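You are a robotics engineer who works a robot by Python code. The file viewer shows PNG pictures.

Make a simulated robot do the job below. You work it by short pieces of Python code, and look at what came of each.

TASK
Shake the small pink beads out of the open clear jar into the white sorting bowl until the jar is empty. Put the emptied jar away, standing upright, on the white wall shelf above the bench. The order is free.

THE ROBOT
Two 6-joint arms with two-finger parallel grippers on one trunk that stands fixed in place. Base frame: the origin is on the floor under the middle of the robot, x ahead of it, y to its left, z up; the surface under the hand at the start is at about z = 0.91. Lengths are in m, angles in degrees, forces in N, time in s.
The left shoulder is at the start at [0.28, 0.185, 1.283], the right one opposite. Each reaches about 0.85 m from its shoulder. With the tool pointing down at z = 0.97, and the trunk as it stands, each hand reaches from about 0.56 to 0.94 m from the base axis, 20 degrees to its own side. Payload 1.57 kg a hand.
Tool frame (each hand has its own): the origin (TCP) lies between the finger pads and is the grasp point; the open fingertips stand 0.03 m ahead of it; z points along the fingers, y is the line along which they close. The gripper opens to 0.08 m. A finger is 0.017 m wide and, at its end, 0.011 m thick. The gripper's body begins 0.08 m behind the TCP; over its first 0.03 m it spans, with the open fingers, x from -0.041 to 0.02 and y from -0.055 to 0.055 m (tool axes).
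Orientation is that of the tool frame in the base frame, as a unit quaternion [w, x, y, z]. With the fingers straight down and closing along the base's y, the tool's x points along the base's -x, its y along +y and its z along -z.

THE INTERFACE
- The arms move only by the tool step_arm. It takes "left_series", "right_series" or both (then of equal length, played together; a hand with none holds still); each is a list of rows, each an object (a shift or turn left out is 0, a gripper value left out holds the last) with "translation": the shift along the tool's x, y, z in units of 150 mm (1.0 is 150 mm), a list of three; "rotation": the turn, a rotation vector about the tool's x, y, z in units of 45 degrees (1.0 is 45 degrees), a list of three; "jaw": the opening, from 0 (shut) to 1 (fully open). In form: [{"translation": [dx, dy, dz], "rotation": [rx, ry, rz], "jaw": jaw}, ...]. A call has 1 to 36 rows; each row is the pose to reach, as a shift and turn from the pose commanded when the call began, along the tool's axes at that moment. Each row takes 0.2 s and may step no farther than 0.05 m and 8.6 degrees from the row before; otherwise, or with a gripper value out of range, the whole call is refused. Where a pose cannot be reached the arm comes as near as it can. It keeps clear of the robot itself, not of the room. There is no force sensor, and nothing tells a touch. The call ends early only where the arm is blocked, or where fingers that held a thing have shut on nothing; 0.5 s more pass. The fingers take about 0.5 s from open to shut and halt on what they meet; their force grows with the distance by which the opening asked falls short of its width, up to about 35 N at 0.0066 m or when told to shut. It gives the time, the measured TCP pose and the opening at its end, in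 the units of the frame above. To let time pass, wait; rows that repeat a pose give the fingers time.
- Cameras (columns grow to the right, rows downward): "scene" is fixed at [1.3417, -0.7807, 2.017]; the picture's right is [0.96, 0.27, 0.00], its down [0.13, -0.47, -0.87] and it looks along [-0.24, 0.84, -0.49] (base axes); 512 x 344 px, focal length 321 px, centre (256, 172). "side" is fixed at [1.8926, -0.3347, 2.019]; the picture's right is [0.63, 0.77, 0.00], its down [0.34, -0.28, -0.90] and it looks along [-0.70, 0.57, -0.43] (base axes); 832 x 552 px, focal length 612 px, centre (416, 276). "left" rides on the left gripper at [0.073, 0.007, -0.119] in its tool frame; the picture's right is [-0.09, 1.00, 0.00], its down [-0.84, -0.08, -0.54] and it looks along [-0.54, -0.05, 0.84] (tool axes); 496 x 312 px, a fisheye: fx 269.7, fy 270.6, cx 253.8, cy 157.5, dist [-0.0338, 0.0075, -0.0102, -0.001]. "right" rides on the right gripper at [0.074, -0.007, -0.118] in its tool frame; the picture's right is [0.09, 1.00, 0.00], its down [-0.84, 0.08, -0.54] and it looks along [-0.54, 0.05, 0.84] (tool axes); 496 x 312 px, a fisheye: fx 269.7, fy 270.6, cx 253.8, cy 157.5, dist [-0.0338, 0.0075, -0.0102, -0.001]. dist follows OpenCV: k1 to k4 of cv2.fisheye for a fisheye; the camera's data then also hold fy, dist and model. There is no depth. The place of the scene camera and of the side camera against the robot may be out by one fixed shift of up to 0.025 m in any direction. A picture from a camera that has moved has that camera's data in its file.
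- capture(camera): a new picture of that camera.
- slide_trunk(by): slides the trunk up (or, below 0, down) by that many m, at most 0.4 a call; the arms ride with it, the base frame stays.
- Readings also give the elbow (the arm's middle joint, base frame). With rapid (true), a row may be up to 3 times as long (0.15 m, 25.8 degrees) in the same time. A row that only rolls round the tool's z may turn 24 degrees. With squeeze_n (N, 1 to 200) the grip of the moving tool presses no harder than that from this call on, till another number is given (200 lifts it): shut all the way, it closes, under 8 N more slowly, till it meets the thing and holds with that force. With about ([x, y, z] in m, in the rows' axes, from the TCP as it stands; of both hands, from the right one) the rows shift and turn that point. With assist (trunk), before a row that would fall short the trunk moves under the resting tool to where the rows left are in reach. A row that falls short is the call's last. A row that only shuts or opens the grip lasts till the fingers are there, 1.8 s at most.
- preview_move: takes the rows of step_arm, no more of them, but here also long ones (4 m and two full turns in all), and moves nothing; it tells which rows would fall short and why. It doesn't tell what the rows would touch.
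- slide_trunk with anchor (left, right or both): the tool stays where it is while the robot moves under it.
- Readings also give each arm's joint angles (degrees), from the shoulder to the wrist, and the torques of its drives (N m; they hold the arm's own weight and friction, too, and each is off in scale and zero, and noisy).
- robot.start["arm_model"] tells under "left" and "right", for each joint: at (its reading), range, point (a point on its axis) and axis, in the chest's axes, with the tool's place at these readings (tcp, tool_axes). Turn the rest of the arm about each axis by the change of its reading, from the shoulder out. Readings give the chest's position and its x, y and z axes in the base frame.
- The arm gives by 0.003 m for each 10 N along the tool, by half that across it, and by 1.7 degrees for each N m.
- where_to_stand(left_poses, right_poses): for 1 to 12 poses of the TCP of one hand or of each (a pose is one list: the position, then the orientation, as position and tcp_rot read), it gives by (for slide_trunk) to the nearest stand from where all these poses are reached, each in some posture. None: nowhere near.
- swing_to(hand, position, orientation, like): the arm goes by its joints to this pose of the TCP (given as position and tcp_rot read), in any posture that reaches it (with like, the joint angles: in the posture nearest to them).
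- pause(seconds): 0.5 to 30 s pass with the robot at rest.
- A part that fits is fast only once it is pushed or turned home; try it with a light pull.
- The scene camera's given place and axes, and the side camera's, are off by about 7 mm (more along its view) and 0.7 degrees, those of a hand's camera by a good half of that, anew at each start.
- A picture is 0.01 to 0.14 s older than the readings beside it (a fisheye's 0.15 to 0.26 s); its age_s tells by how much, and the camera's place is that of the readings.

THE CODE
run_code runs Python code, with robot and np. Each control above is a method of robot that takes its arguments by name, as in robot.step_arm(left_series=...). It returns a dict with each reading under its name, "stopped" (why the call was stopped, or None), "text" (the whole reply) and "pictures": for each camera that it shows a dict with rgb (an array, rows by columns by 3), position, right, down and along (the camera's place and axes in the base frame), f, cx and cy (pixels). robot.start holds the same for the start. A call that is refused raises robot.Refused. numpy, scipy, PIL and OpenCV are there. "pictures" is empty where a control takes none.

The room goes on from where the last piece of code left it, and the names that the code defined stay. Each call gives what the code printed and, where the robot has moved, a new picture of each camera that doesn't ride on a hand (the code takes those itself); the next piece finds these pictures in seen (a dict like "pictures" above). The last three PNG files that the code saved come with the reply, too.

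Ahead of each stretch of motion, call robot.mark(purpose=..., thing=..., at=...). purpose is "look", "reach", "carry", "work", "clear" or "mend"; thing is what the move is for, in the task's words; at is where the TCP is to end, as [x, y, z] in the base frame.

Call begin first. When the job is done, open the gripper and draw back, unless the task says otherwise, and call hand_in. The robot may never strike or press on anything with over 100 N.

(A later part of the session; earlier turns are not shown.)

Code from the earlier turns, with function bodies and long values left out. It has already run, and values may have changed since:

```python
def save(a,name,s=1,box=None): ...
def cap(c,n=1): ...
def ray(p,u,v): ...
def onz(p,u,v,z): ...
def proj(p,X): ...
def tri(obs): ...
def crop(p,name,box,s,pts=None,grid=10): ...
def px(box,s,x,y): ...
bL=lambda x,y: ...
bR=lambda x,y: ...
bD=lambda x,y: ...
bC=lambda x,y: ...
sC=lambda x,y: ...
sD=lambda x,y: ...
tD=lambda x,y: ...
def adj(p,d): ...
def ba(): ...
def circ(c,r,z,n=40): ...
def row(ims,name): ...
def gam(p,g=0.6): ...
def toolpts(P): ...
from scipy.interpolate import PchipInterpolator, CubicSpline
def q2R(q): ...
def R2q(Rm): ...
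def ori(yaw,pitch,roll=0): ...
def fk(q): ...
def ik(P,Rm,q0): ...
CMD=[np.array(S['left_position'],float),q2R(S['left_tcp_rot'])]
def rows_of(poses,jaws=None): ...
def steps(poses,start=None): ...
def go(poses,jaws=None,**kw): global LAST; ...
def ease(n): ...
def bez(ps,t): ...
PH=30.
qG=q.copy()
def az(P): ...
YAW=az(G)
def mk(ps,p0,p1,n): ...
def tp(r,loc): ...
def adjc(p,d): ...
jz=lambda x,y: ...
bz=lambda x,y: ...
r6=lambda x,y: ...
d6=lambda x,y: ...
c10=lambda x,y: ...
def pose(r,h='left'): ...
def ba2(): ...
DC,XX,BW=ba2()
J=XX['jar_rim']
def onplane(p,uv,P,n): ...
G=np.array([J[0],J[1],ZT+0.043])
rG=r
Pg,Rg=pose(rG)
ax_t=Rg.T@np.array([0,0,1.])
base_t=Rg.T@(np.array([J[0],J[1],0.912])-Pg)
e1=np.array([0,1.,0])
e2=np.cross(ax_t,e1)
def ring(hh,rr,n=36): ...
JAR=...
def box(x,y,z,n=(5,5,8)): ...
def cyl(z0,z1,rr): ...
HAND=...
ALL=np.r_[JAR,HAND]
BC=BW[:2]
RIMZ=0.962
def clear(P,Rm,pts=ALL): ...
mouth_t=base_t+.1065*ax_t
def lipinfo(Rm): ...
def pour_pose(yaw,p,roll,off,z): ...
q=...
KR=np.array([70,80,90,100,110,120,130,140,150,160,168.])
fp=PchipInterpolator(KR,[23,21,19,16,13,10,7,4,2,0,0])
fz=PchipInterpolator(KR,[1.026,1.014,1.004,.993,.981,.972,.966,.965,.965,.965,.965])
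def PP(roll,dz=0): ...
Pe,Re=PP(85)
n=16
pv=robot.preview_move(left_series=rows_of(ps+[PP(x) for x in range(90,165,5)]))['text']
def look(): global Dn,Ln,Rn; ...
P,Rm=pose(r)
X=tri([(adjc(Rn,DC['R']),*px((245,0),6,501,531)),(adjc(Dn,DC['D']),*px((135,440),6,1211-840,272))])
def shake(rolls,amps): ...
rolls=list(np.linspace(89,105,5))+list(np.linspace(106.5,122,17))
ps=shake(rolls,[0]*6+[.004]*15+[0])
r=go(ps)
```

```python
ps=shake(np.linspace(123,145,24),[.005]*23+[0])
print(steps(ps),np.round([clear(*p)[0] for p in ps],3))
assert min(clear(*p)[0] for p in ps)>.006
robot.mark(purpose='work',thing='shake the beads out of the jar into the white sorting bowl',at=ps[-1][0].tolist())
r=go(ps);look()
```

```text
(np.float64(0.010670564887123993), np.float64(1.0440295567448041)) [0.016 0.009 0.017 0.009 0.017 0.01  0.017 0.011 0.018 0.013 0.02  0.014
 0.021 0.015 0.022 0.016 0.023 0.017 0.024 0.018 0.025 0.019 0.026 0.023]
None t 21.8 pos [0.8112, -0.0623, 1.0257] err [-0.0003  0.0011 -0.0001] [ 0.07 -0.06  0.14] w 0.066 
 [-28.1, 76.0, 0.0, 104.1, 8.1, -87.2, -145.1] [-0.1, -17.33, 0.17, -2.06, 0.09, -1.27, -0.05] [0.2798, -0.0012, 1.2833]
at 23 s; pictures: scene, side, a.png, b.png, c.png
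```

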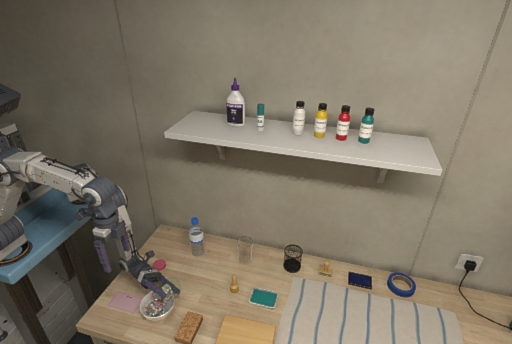

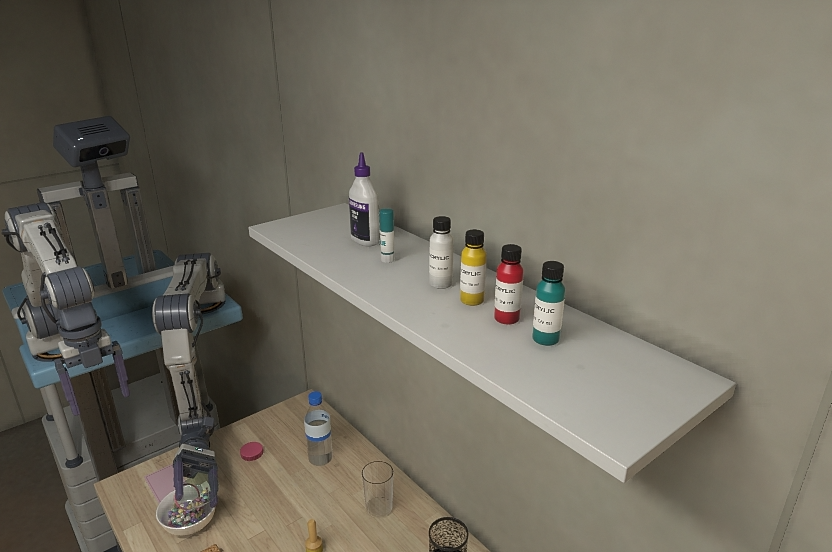

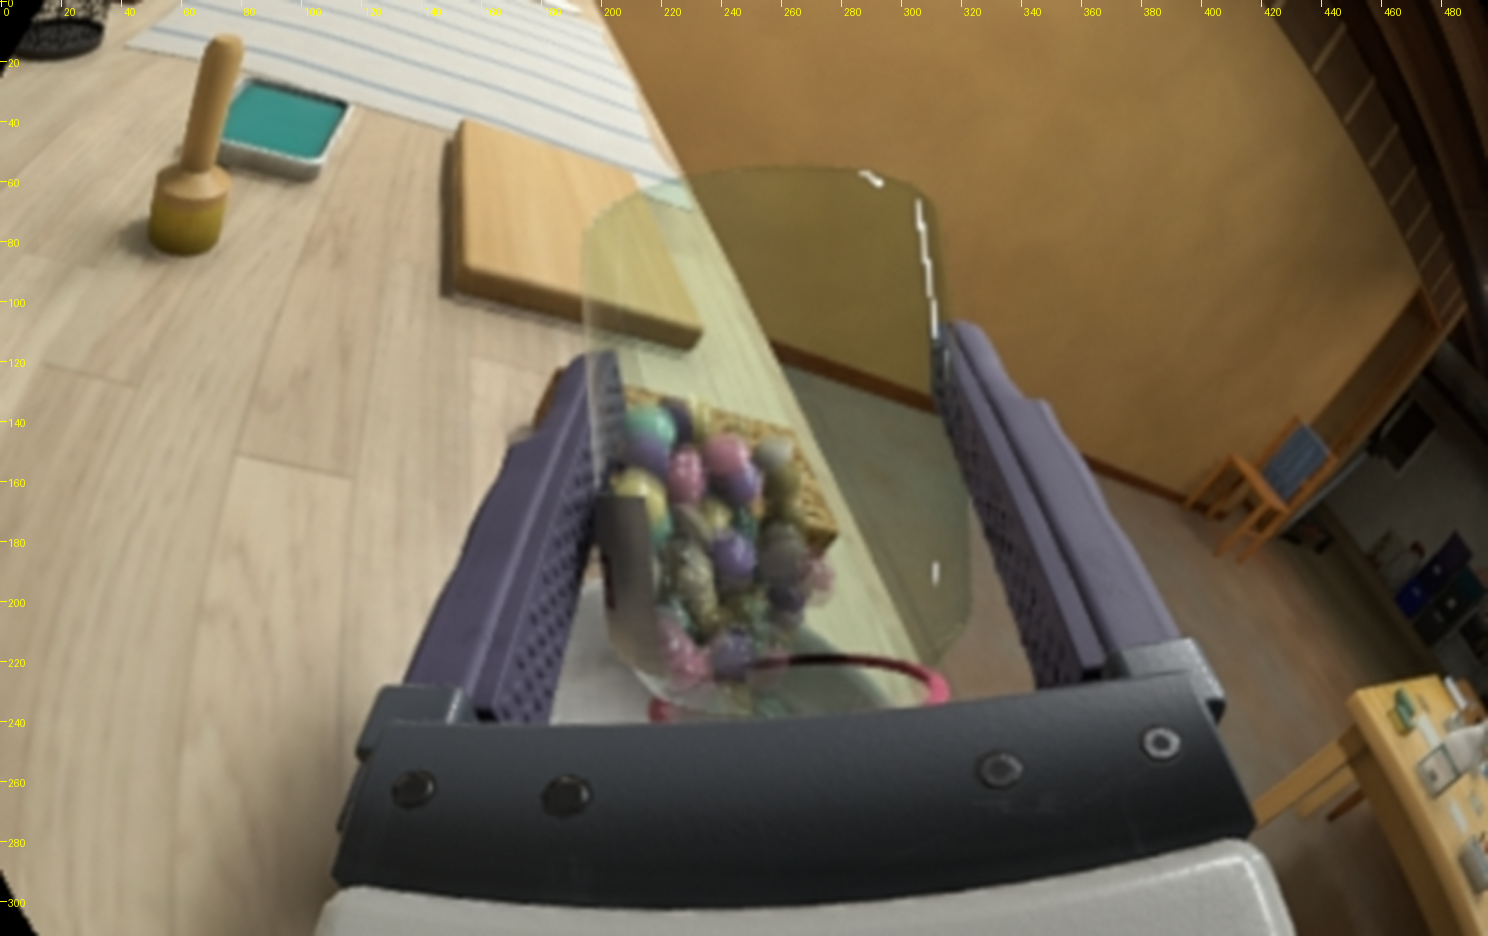

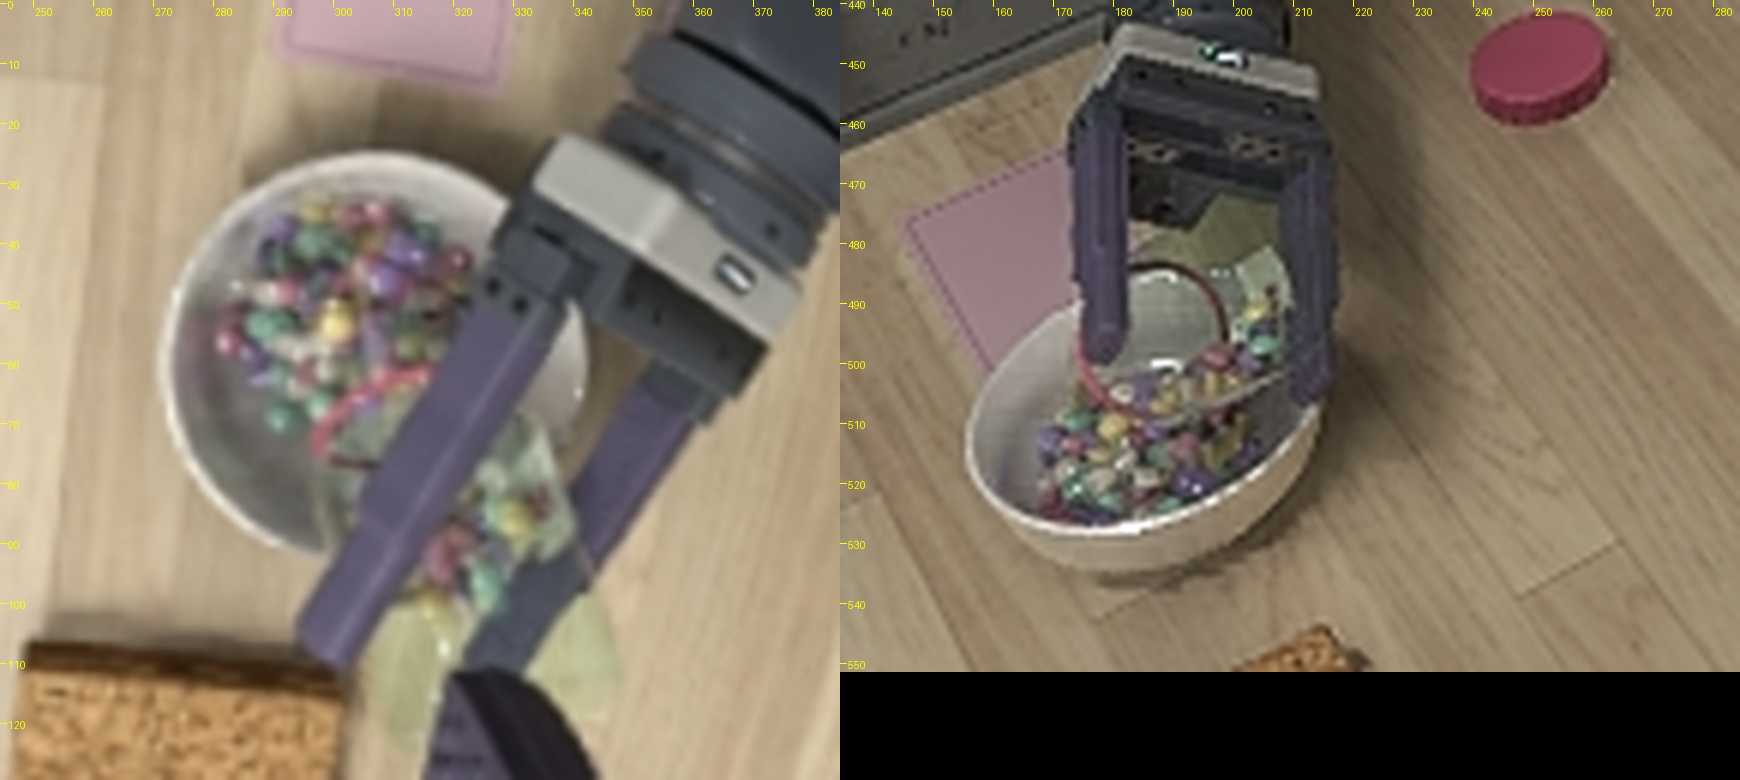

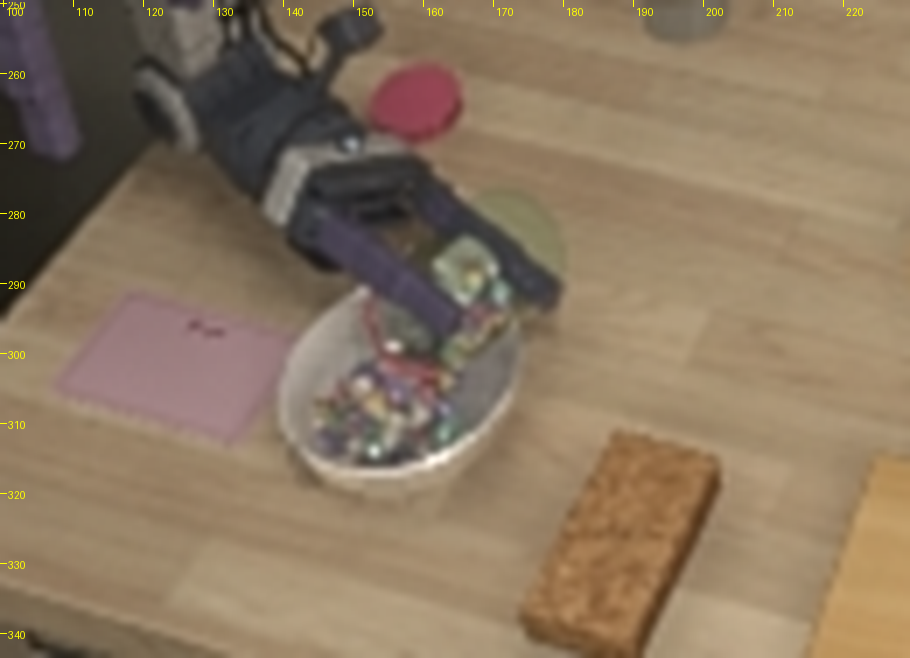

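```python
ps=[]
N=24
for i in range(N):
    t=min(1,(i+1)/18)
    P,Rm=pour_pose(-20,float(fp(145))+(-10-float(fp(145)))*t,145+21*t,.015+.008*t,.965+.007*t)
    a=.006 if i<N-1 else 0
    ps.append((P+(Rm@ax_t)*a*(-1.5 if i%2==0 else .5),Rm))
print(steps(ps),lipinfo(ps[-1][1])[0],np.round([clear(*p) for p in ps],3).T,ik(*ps[-1],np.array(r['left_joint angles']))[0].round())
pv=robot.preview_move(left_series=rows_of(ps))['text'];print(pv)
assert 'every row' in pv and min(clear(*p)[0] for p in ps)>.008 and min(clear(*p)[1] for p in ps)>.025
robot.mark(purpose='work',thing='shake the beads out of the jar into the white sorting bowl',at=ps[-1][0].tolist())
r=go(ps);look()
```

```text
(np.float64(0.012160992428488171), np.float64(1.3706544187755265)) 155.97495597939 [[0.028 0.021 0.03  0.021 0.029 0.02  0.029 0.019 0.028 0.018 0.028 0.018
  0.027 0.017 0.026 0.016 0.026 0.015 0.025 0.015 0.025 0.015 0.025 0.017]
 [0.059 0.051 0.06  0.051 0.061 0.052 0.062 0.053 0.063 0.054 0.064 0.054
  0.063 0.05  0.058 0.045 0.053 0.039 0.05  0.039 0.05  0.039 0.05  0.042]] [ -31.   82.    0.   99.   11. -101. -166.]
every row is in reach
None t 28.3 pos [0.7974, -0.0764, 1.0408] err [ 0.0011 -0.0007  0.0004] [-0.08 -0.09  0.05] w 0.0659 
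 [-31.0, 82.2, 0.0, 98.9, 11.2, -101.1, -165.7] [-0.11, -16.18, 0.15, -2.22, 0.05, -1.29, 0.01] [0.2798, -0.0011, 1.2833]
at 28 s; pictures: scene, side, a.png, b.png, c.png
```

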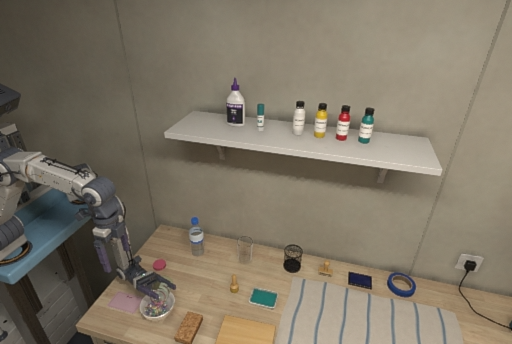

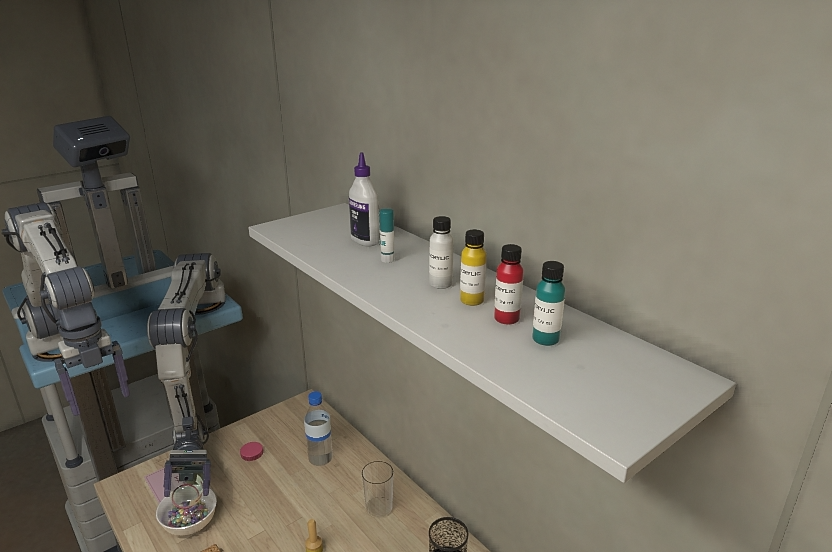

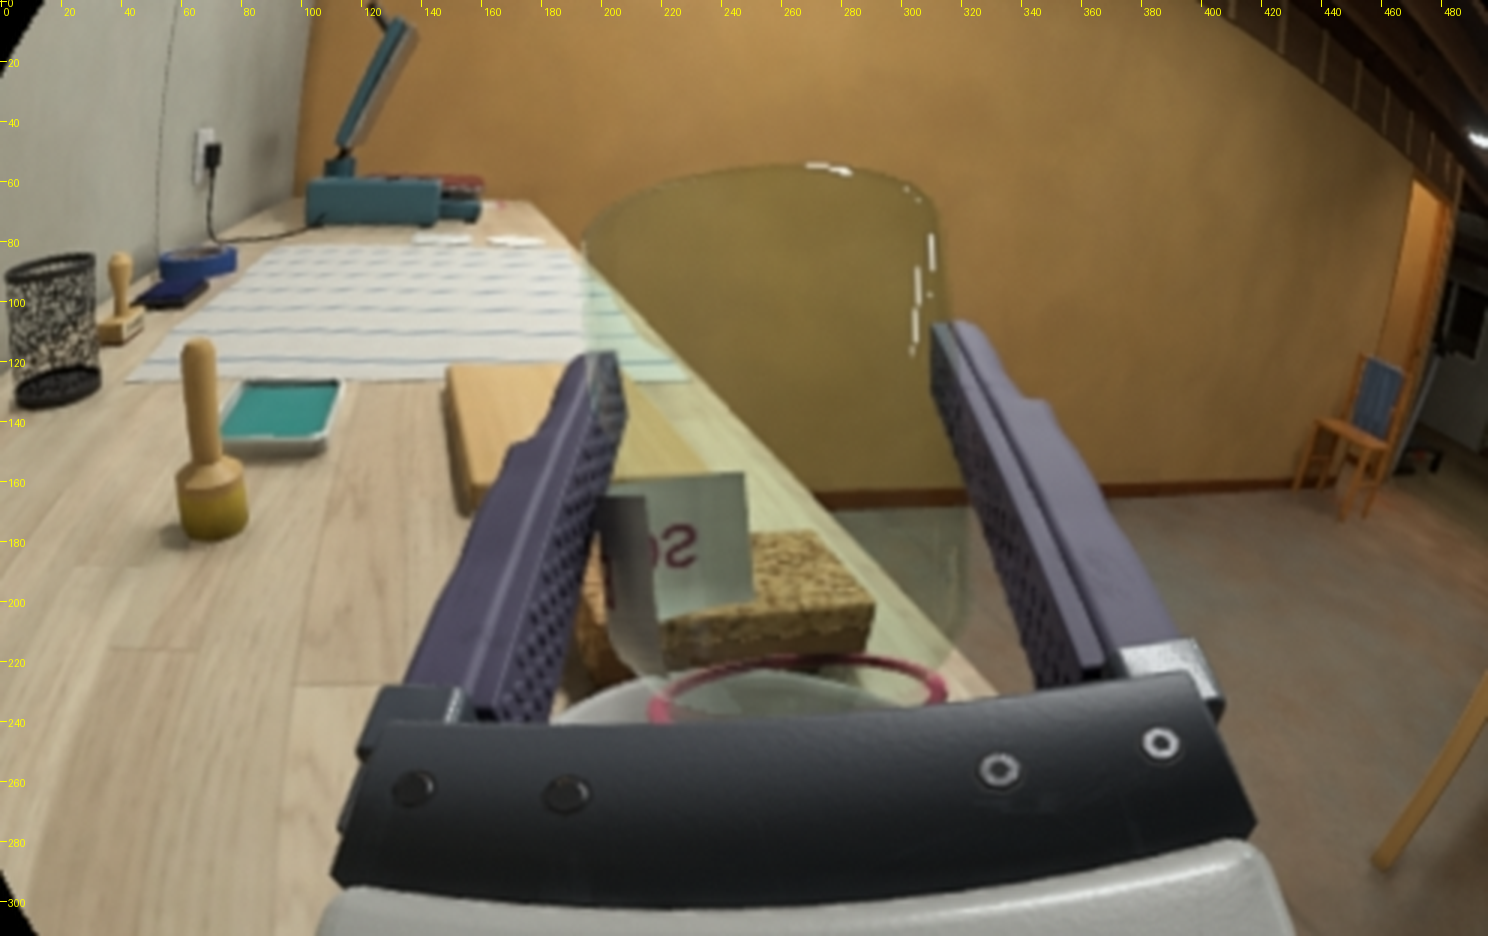

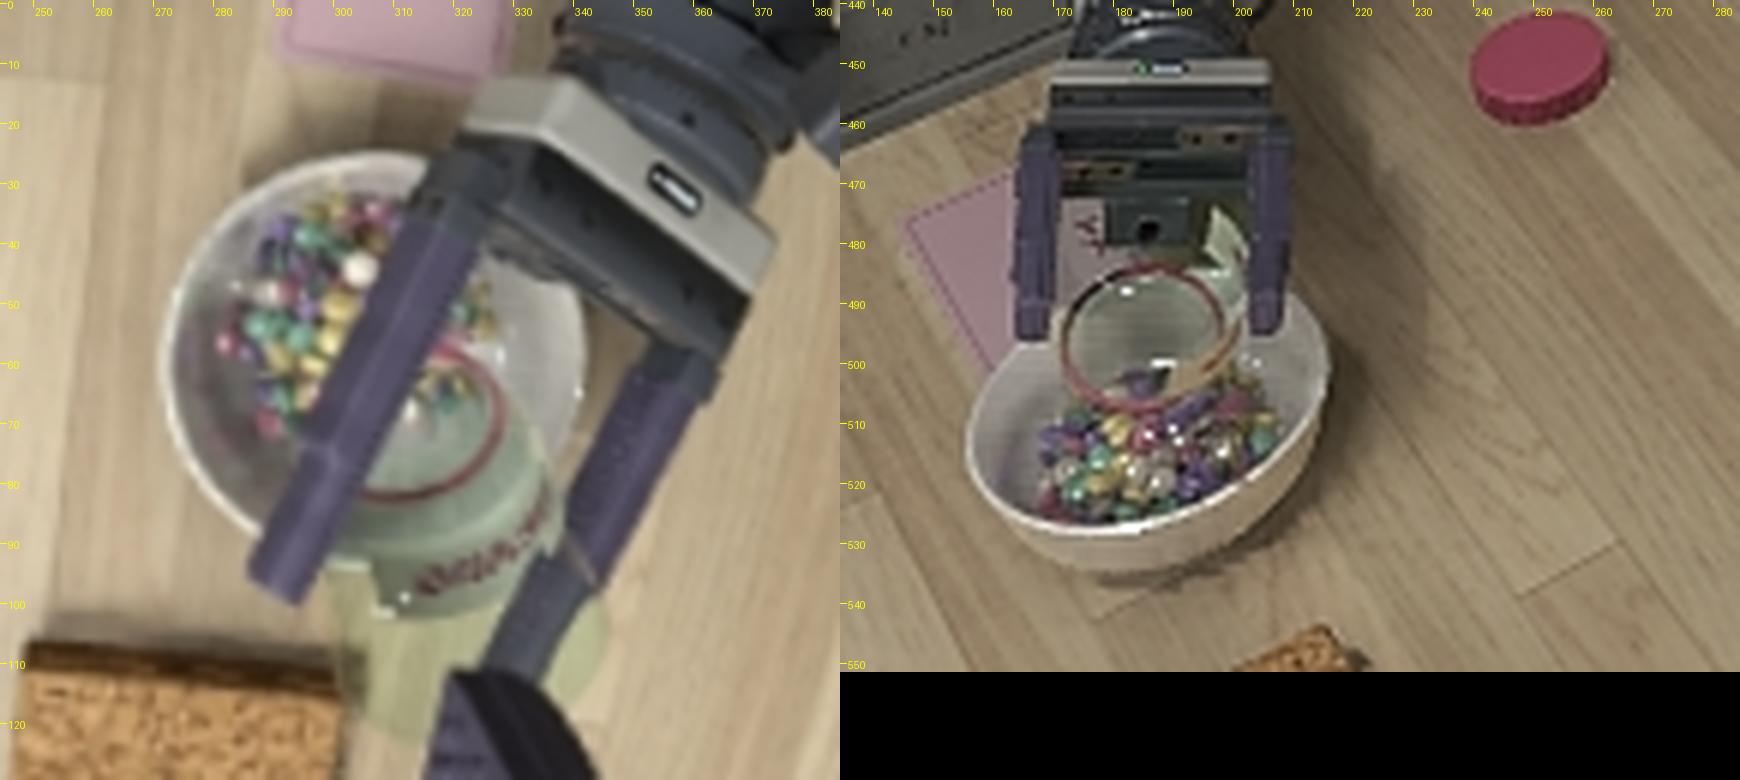

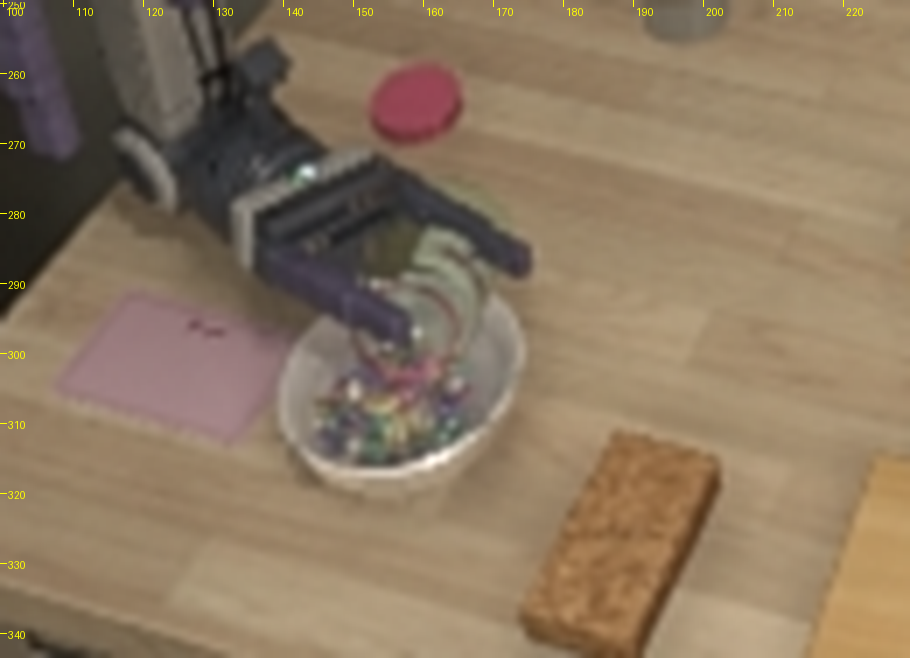

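```python
SZ=1.570; PS=np.array([.835,.245,SZ+(Pg[2]-0.9115)]); PA=PS+[0,0,.025]; PH2=30.25
P0=CMD[0].copy()
way=np.array([P0,[.795,-.045,1.12],[.785,.02,1.28],[.775,.05,1.48],[.775,.065,1.61],[.79,.125,1.668],[.82,.21,1.663],PA])
sl=np.r_[0,np.cumsum(np.linalg.norm(np.diff(way,axis=0),axis=1))];cs=CubicSpline(sl,way,bc_type='natural')
def trap(n,a,b):
    v=np.minimum(1,np.minimum((np.arange(n)+.7)/a,(n-np.arange(n)-.3)/b)); return np.cumsum(v)/v.sum()
n=34; ss=trap(n,7,8)*sl[-1]; uu=np.r_[trap(24,3,4),np.ones(n-24)]
ps=[]
for i in range(n):
    P=cs(ss[i]); w=min(1,(i+1)/9); w=w*w*(3-2*w)
    ps.append((P,ori((1-w)*-20+w*az(P),-10+(PH2+10)*uu[i],166*(1-uu[i]))))
def boxd(W,lo,hi): return np.linalg.norm(np.maximum(0,np.maximum(np.array(lo)-W,W-np.array(hi))),axis=1).min()
q=np.array(r['left_joint angles'])
for P,Rm in ps:
    W=P+ALL@Rm.T; q,e=ik(P,Rm,q)
    print(P.round(3),q.round(0),'bowl %.3f shelf %.3f right %.3f bottle %.3f'%(clear(P,Rm)[0],boxd(W,[.748,.157,1.545],[1.65,.4,1.572]),boxd(W,[.63,-.25,1.28],[.8,-.125,1.6]),boxd(W,[.745,.225,.9],[.815,.295,1.115])))
print(steps(ps))
print(robot.preview_move(left_series=rows_of(ps+[(PS,ps[-1][1])]))['text'])
```

```text
[ 0.796 -0.075  1.043] [ -31.   81.    0.  100.   11. -101. -164.] bowl 0.021 shelf 0.458 right 0.181 bottle 0.208
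[ 0.796 -0.072  1.05 ] [ -30.   79.   -0.  102.    9. -100. -159.] bowl 0.029 shelf 0.449 right 0.180 bottle 0.204
[ 0.796 -0.068  1.061] [ -29.   76.   -0.  106.    7.  -99. -152.] bowl 0.043 shelf 0.431 right 0.172 bottle 0.199
[ 0.796 -0.062  1.076] [ -28.   72.   -0.  110.    5.  -97. -144.] bowl 0.061 shelf 0.410 right 0.161 bottle 0.182
[ 0.796 -0.055  1.095] [ -26.   68.   -0.  114.    3.  -95. -137.] bowl 0.079 shelf 0.387 right 0.149 bottle 0.167
[ 0.795 -0.046  1.118] [ -25.   62.   -0.  118.    2.  -92. -129.] bowl 0.101 shelf 0.363 right 0.131 bottle 0.155
[ 0.794 -0.035  1.144] [ -23.   56.   -0.  123.    1.  -88. -121.] bowl 0.129 shelf 0.337 right 0.114 bottle 0.149
[ 0.792 -0.023  1.172] [ -22.   49.   -0.  127.    0.  -83. -113.] bowl 0.159 shelf 0.312 right 0.098 bottle 0.149
[ 0.791 -0.011  1.2  ] [ -21.   42.   -0.  130.   -0.  -77. -105.] bowl 0.189 shelf 0.290 right 0.094 bottle 0.153
[7.890e-01 1.000e-03 1.228e+00] [-20.  35.  -0. 132.  -0. -71. -97.] bowl 0.218 shelf 0.270 right 0.081 bottle 0.160
[0.787 0.012 1.256] [-19.  28.  -0. 133.  -0. -63. -89.] bowl 0.246 shelf 0.242 right 0.079 bottle 0.171
[0.785 0.021 1.284] [-18.  22.  -0. 133.  -0. -55. -81.] bowl 0.274 shelf 0.211 right 0.086 bottle 0.185
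[0.783 0.03  1.313] [-17.  16.  -0. 132.  -0. -46. -73.] bowl 0.303 shelf 0.181 right 0.094 bottle 0.203
[0.781 0.036 1.342] [-16.  10.  -0. 130.  -0. -36. -65.] bowl 0.332 shelf 0.153 right 0.102 bottle 0.224
[0.78  0.042 1.372] [-16.   5.  -0. 127.  -0. -26. -57.] bowl 0.363 shelf 0.125 right 0.109 bottle 0.247
[0.778 0.046 1.402] [-16.   2.  -0. 123.  -0. -17. -49.] bowl 0.392 shelf 0.098 right 0.115 bottle 0.273
[0.777 0.048 1.432] [-15.  -1.  -0. 118.  -0.  -7. -41.] bowl 0.421 shelf 0.075 right 0.121 bottle 0.302
[0.776 0.05  1.463] [-15.  -3.   0. 113.   0.   2. -34.] bowl 0.452 shelf 0.056 right 0.126 bottle 0.333
[0.774 0.05  1.494] [-15.  -4.  -0. 106.   0.  12. -26.] bowl 0.483 shelf 0.043 right 0.126 bottle 0.367
[0.773 0.05  1.525] [-15.  -3.  -0.  98.   0.  21. -18.] bowl 0.516 shelf 0.041 right 0.124 bottle 0.398
[0.773 0.051 1.556] [-15.  -2.  -0.  90.   0.  30. -10.] bowl 0.549 shelf 0.044 right 0.125 bottle 0.425
[0.773 0.056 1.585] [-15.  -1.  -0.  81.   0.  38.  -5.] bowl 0.581 shelf 0.051 right 0.130 bottle 0.451
[0.775 0.067 1.613] [-13.   1.  -0.  73.   0.  46.  -1.] bowl 0.611 shelf 0.053 right 0.141 bottle 0.474
[0.779 0.084 1.638] [-11.   4.  -0.  64.   0.  52.  -0.] bowl 0.638 shelf 0.046 right 0.161 bottle 0.494
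[0.785 0.107 1.658] [-9.  7. -0. 56.  0. 58. -0.] bowl 0.661 shelf 0.048 right 0.187 bottle 0.509
[0.793 0.134 1.671] [-6. 10. -0. 48.  0. 62. -0.] bowl 0.678 shelf 0.058 right 0.218 bottle 0.518
[0.802 0.162 1.675] [-3. 13. -0. 44.  0. 64. -0.] bowl 0.687 shelf 0.061 right 0.248 bottle 0.519
[0.811 0.186 1.672] [ 0. 14. -0. 42.  0. 64. -0.] bowl 0.690 shelf 0.058 right 0.271 bottle 0.516
[0.818 0.206 1.665] [ 2. 15. -0. 43.  0. 63. -0.] bowl 0.689 shelf 0.052 right 0.286 bottle 0.509
[0.824 0.22  1.657] [ 4. 15. -0. 45.  0. 61. -0.] bowl 0.685 shelf 0.043 right 0.296 bottle 0.500
[0.829 0.231 1.649] [ 5. 15. -0. 47.  0. 59. -0.] bowl 0.681 shelf 0.035 right 0.303 bottle 0.492
[0.832 0.238 1.643] [ 6. 14. -0. 49.  0. 57. -0.] bowl 0.678 shelf 0.029 right 0.308 bottle 0.486
[0.834 0.243 1.639] [ 6. 14. -0. 50.  0. 56. -0.] bowl 0.675 shelf 0.025 right 0.311 bottle 0.482
[0.835 0.245 1.637] [ 6. 14. -0. 50.  0. 56. -0.] bowl 0.675 shelf 0.023 right 0.313 bottle 0.480
(np.float64(0.031179427152873966), np.float64(8.371013731733711))
every row is in reach
at 28 s; pictures: scene, side
```

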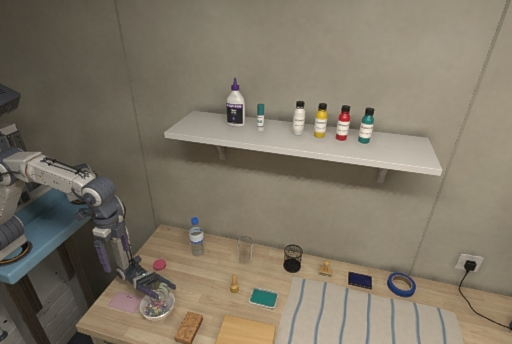

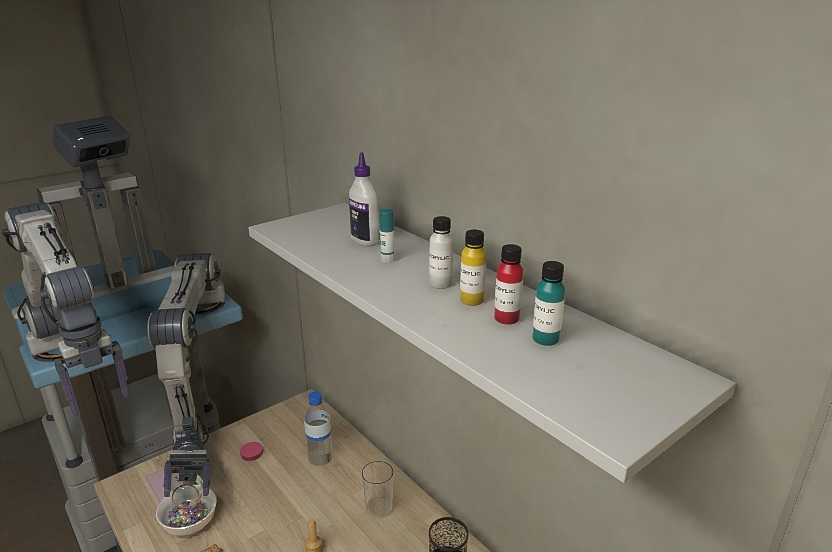

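```python
rv=np.array([x['rotation'] for x in rows_of(ps)])*45
print(np.linalg.norm(rv,axis=1).max(),np.linalg.norm(np.diff(rv,axis=0),axis=1).max())
assert np.linalg.norm(np.diff(rv,axis=0),axis=1).max()<20
robot.mark(purpose='carry',thing='emptied jar to the white wall shelf',at=PS.tolist())
r=go(ps); rS=r
L3=cap('left',5);R3=cap('right',5);D3=cap('side',5);C3=cap('scene',5)
P,Rm=pose(r)
sh=[XX['sh1']+(XX['sh2']-XX['sh1'])*t for t in np.linspace(0,1,25)]+[XX['sh1']+(XX['sh3']-XX['sh1'])*t for t in np.linspace(0,1,40)]+[XX['sh2']+(XX['sh4']-XX['sh2'])*t for t in np.linspace(0,1,40)]
pts=np.r_[P+np.r_[ring(0,.034),ring(.091,.0275),[[0,-.0385,.027],[0,.0385,.027]]]@Rm.T,sh]
crop(L3,'a.png',(0,0,496,312),3,proj(adjc(L3,DC['L']),pts),grid=20)
row([crop(D3,None,(235,120,395,270),6,proj(adjc(D3,DC['D']),pts)),crop(C3,None,(155,55,255,150),8,proj(adjc(C3,DC['C']),pts))],'b.png')
crop(R3,'c.png',(200,0,496,220),5)
```

```text
171.74753130027858 8.427171319321342
None t 35.5 pos [0.8349, 0.2456, 1.637] err [-0.0001  0.0006  0.0001] [-0.16  0.04  0.09] w 0.0659 
 [6.3, 14.4, 0.0, 50.2, 0.3, 55.7, -0.1] [0.48, -11.24, 0.17, -5.71, -0.09, -1.2, 0.04] [0.2798, -0.0011, 1.2833]
at 36 s; pictures: scene, side, a.png, b.png, c.png
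```

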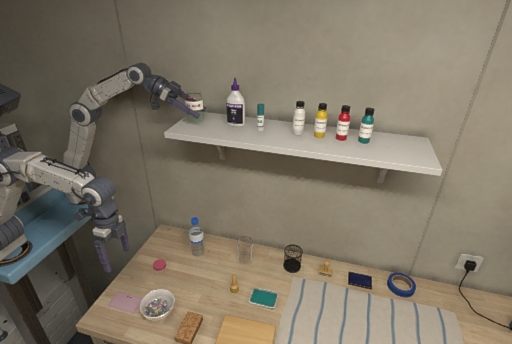

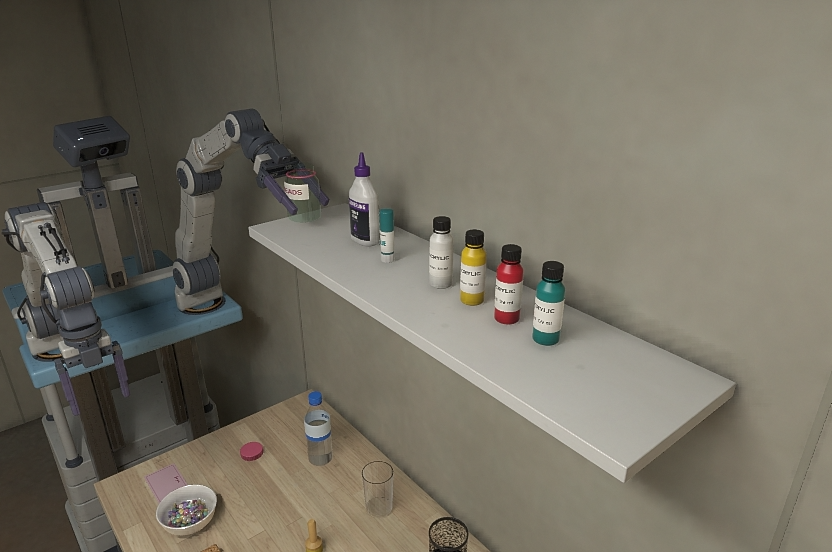

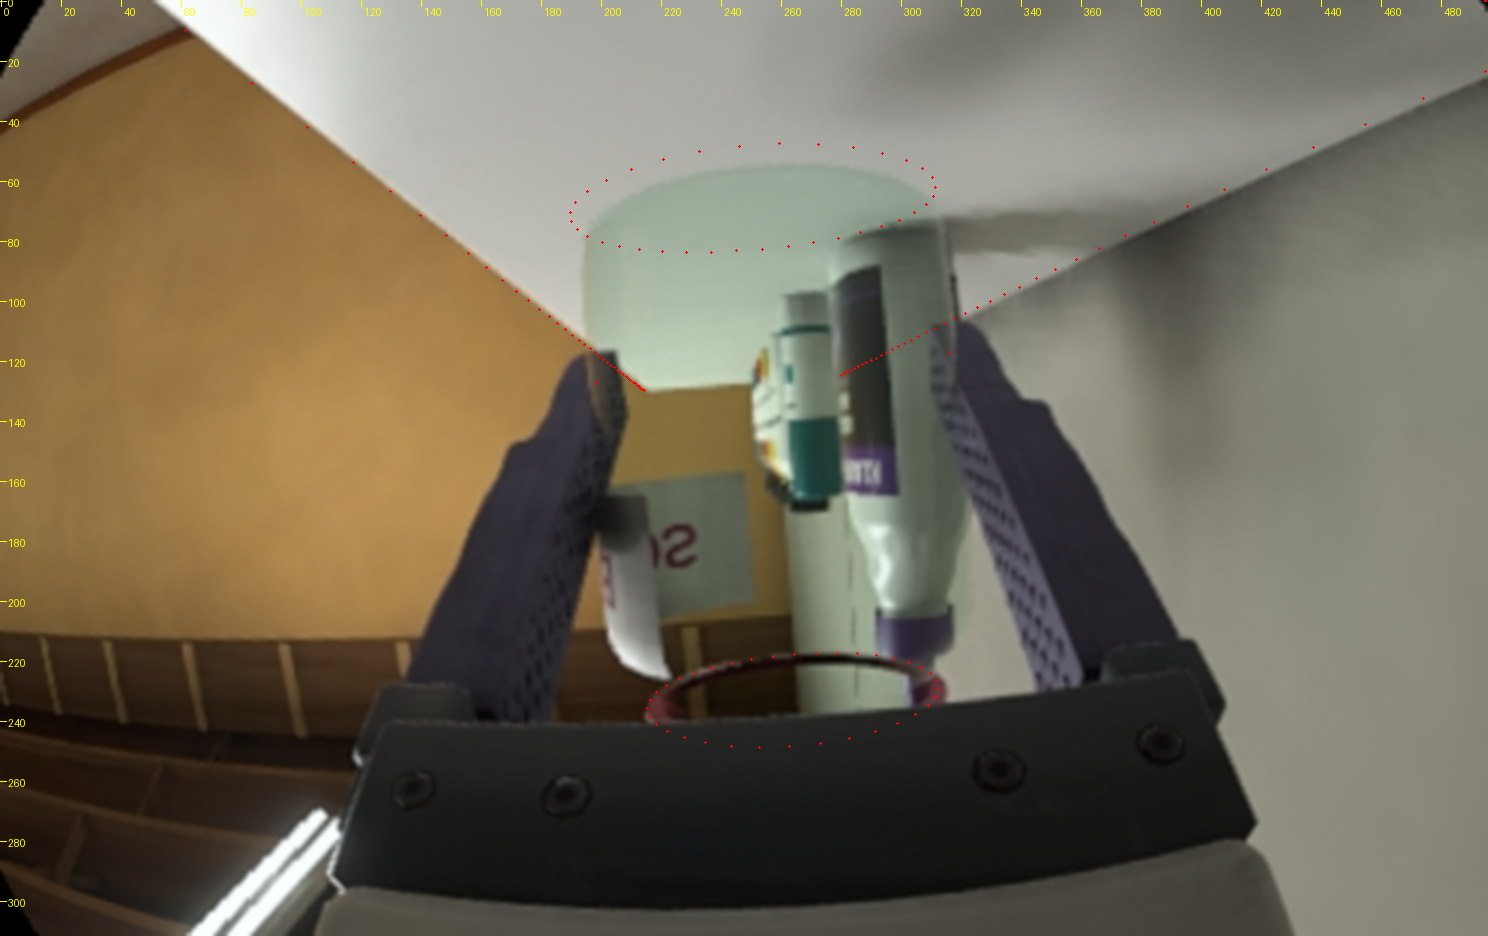

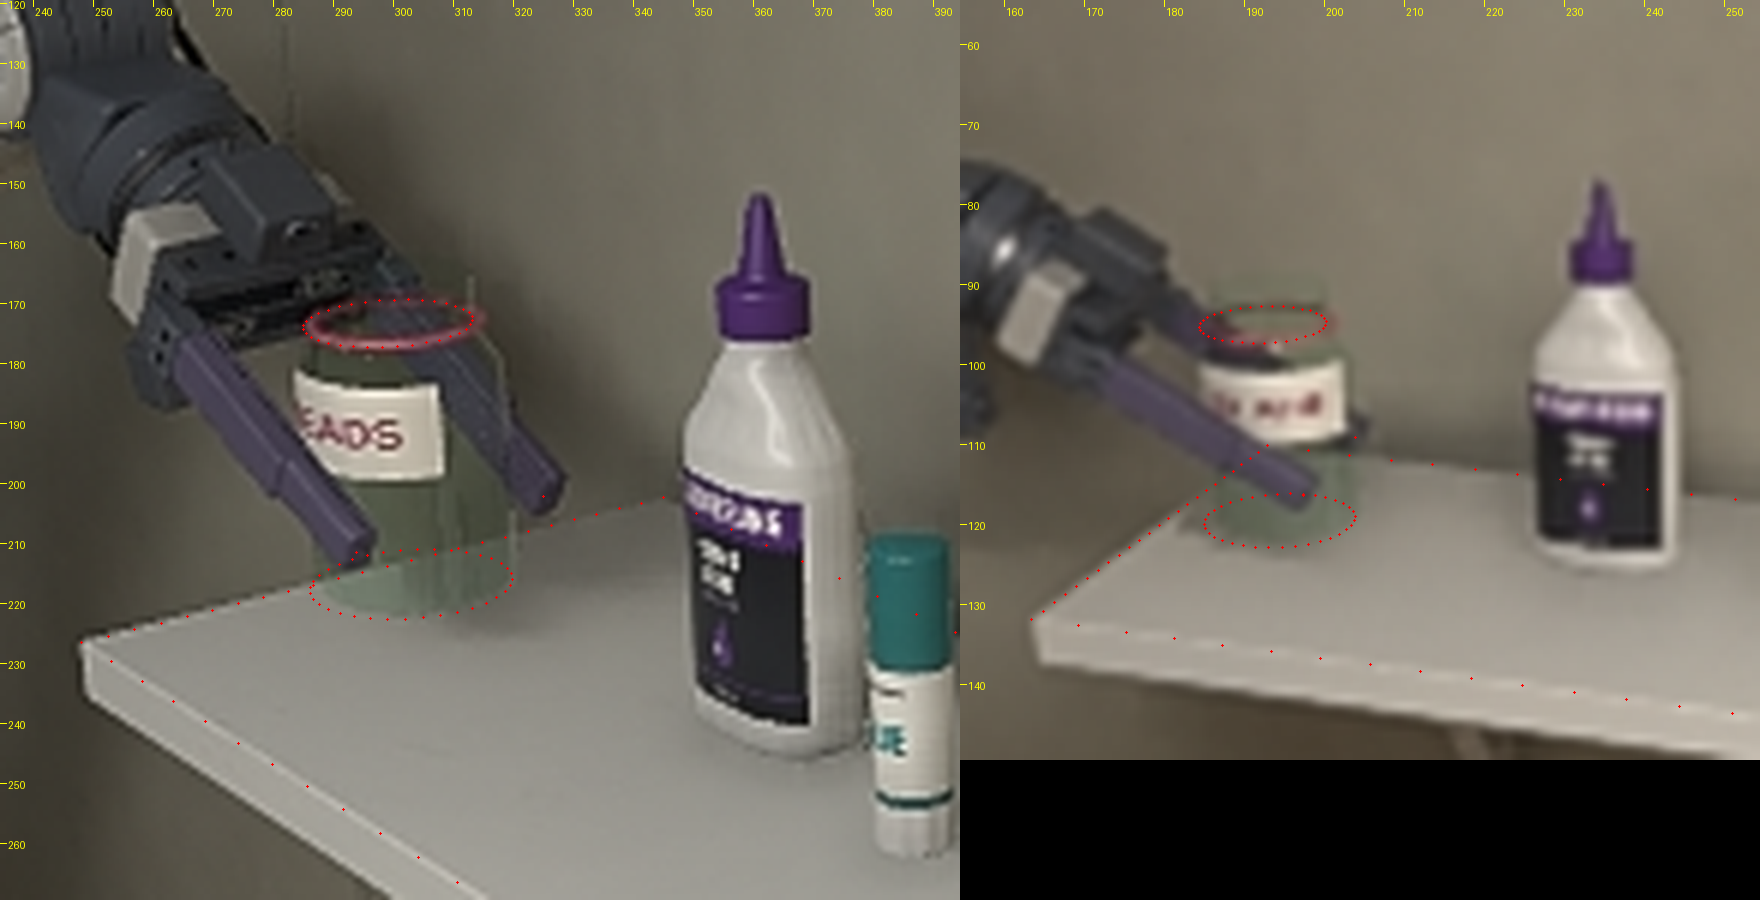

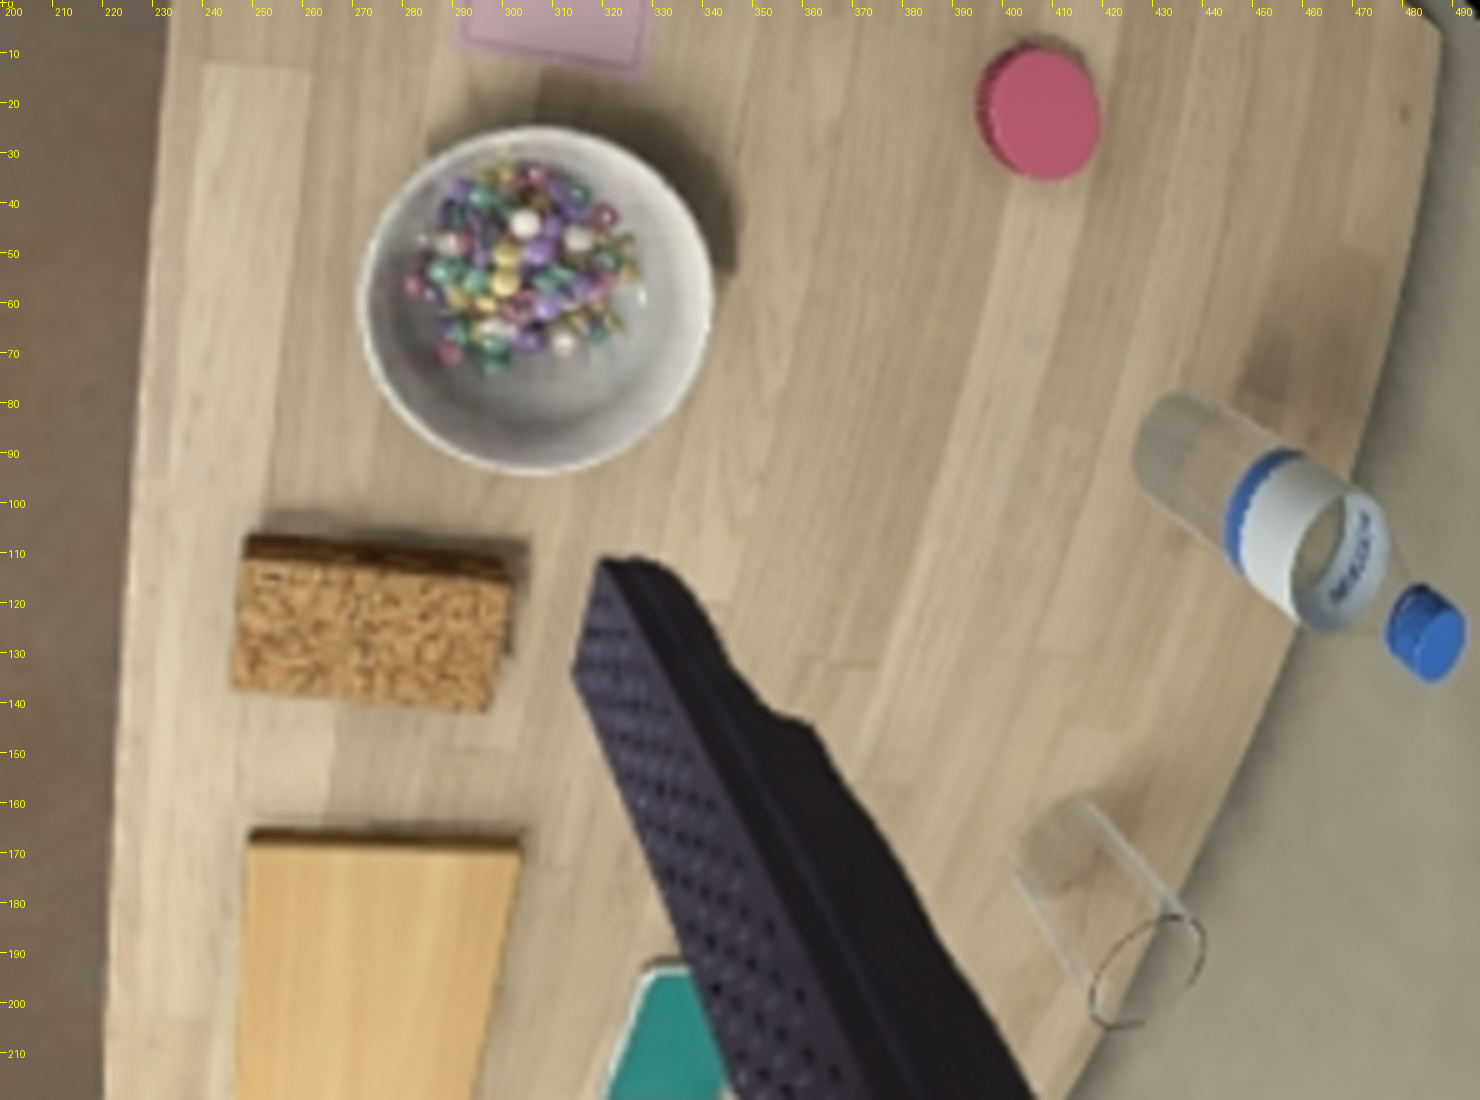

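```python
RS=CMD[1].copy();P0=CMD[0].copy();PT=PS-[0,0,.0015]
robot.mark(purpose='carry',thing='emptied jar onto the white wall shelf',at=PT.tolist())
r=go([(P0+(PT-P0)*t,RS) for t in(.25,.55,.78,.92,1)])
L4=cap('left',4);D4=cap('side',4);C4=cap('scene',4)
crop(L4,'a.png',(0,0,496,312),3,proj(adjc(L4,DC['L']),np.array(sh)),grid=20)
row([crop(D4,None,(235,120,395,270),6),crop(C4,None,(155,55,255,150),8)],'b.png')
```

```text
None t 36.9 pos [0.8358, 0.2448, 1.6128] err [ 0.0008 -0.0002  0.0024] [-0.09 -0.21 -0.01] w 0.0659 
 [6.3, 11.3, 0.0, 60.0, 0.3, 48.8, -0.1] [0.35, -8.61, 0.25, -4.28, 0.04, -0.17, -0.01] [0.2797, -0.0011, 1.2835]
at 37 s; pictures: scene, side, a.png, b.png
```

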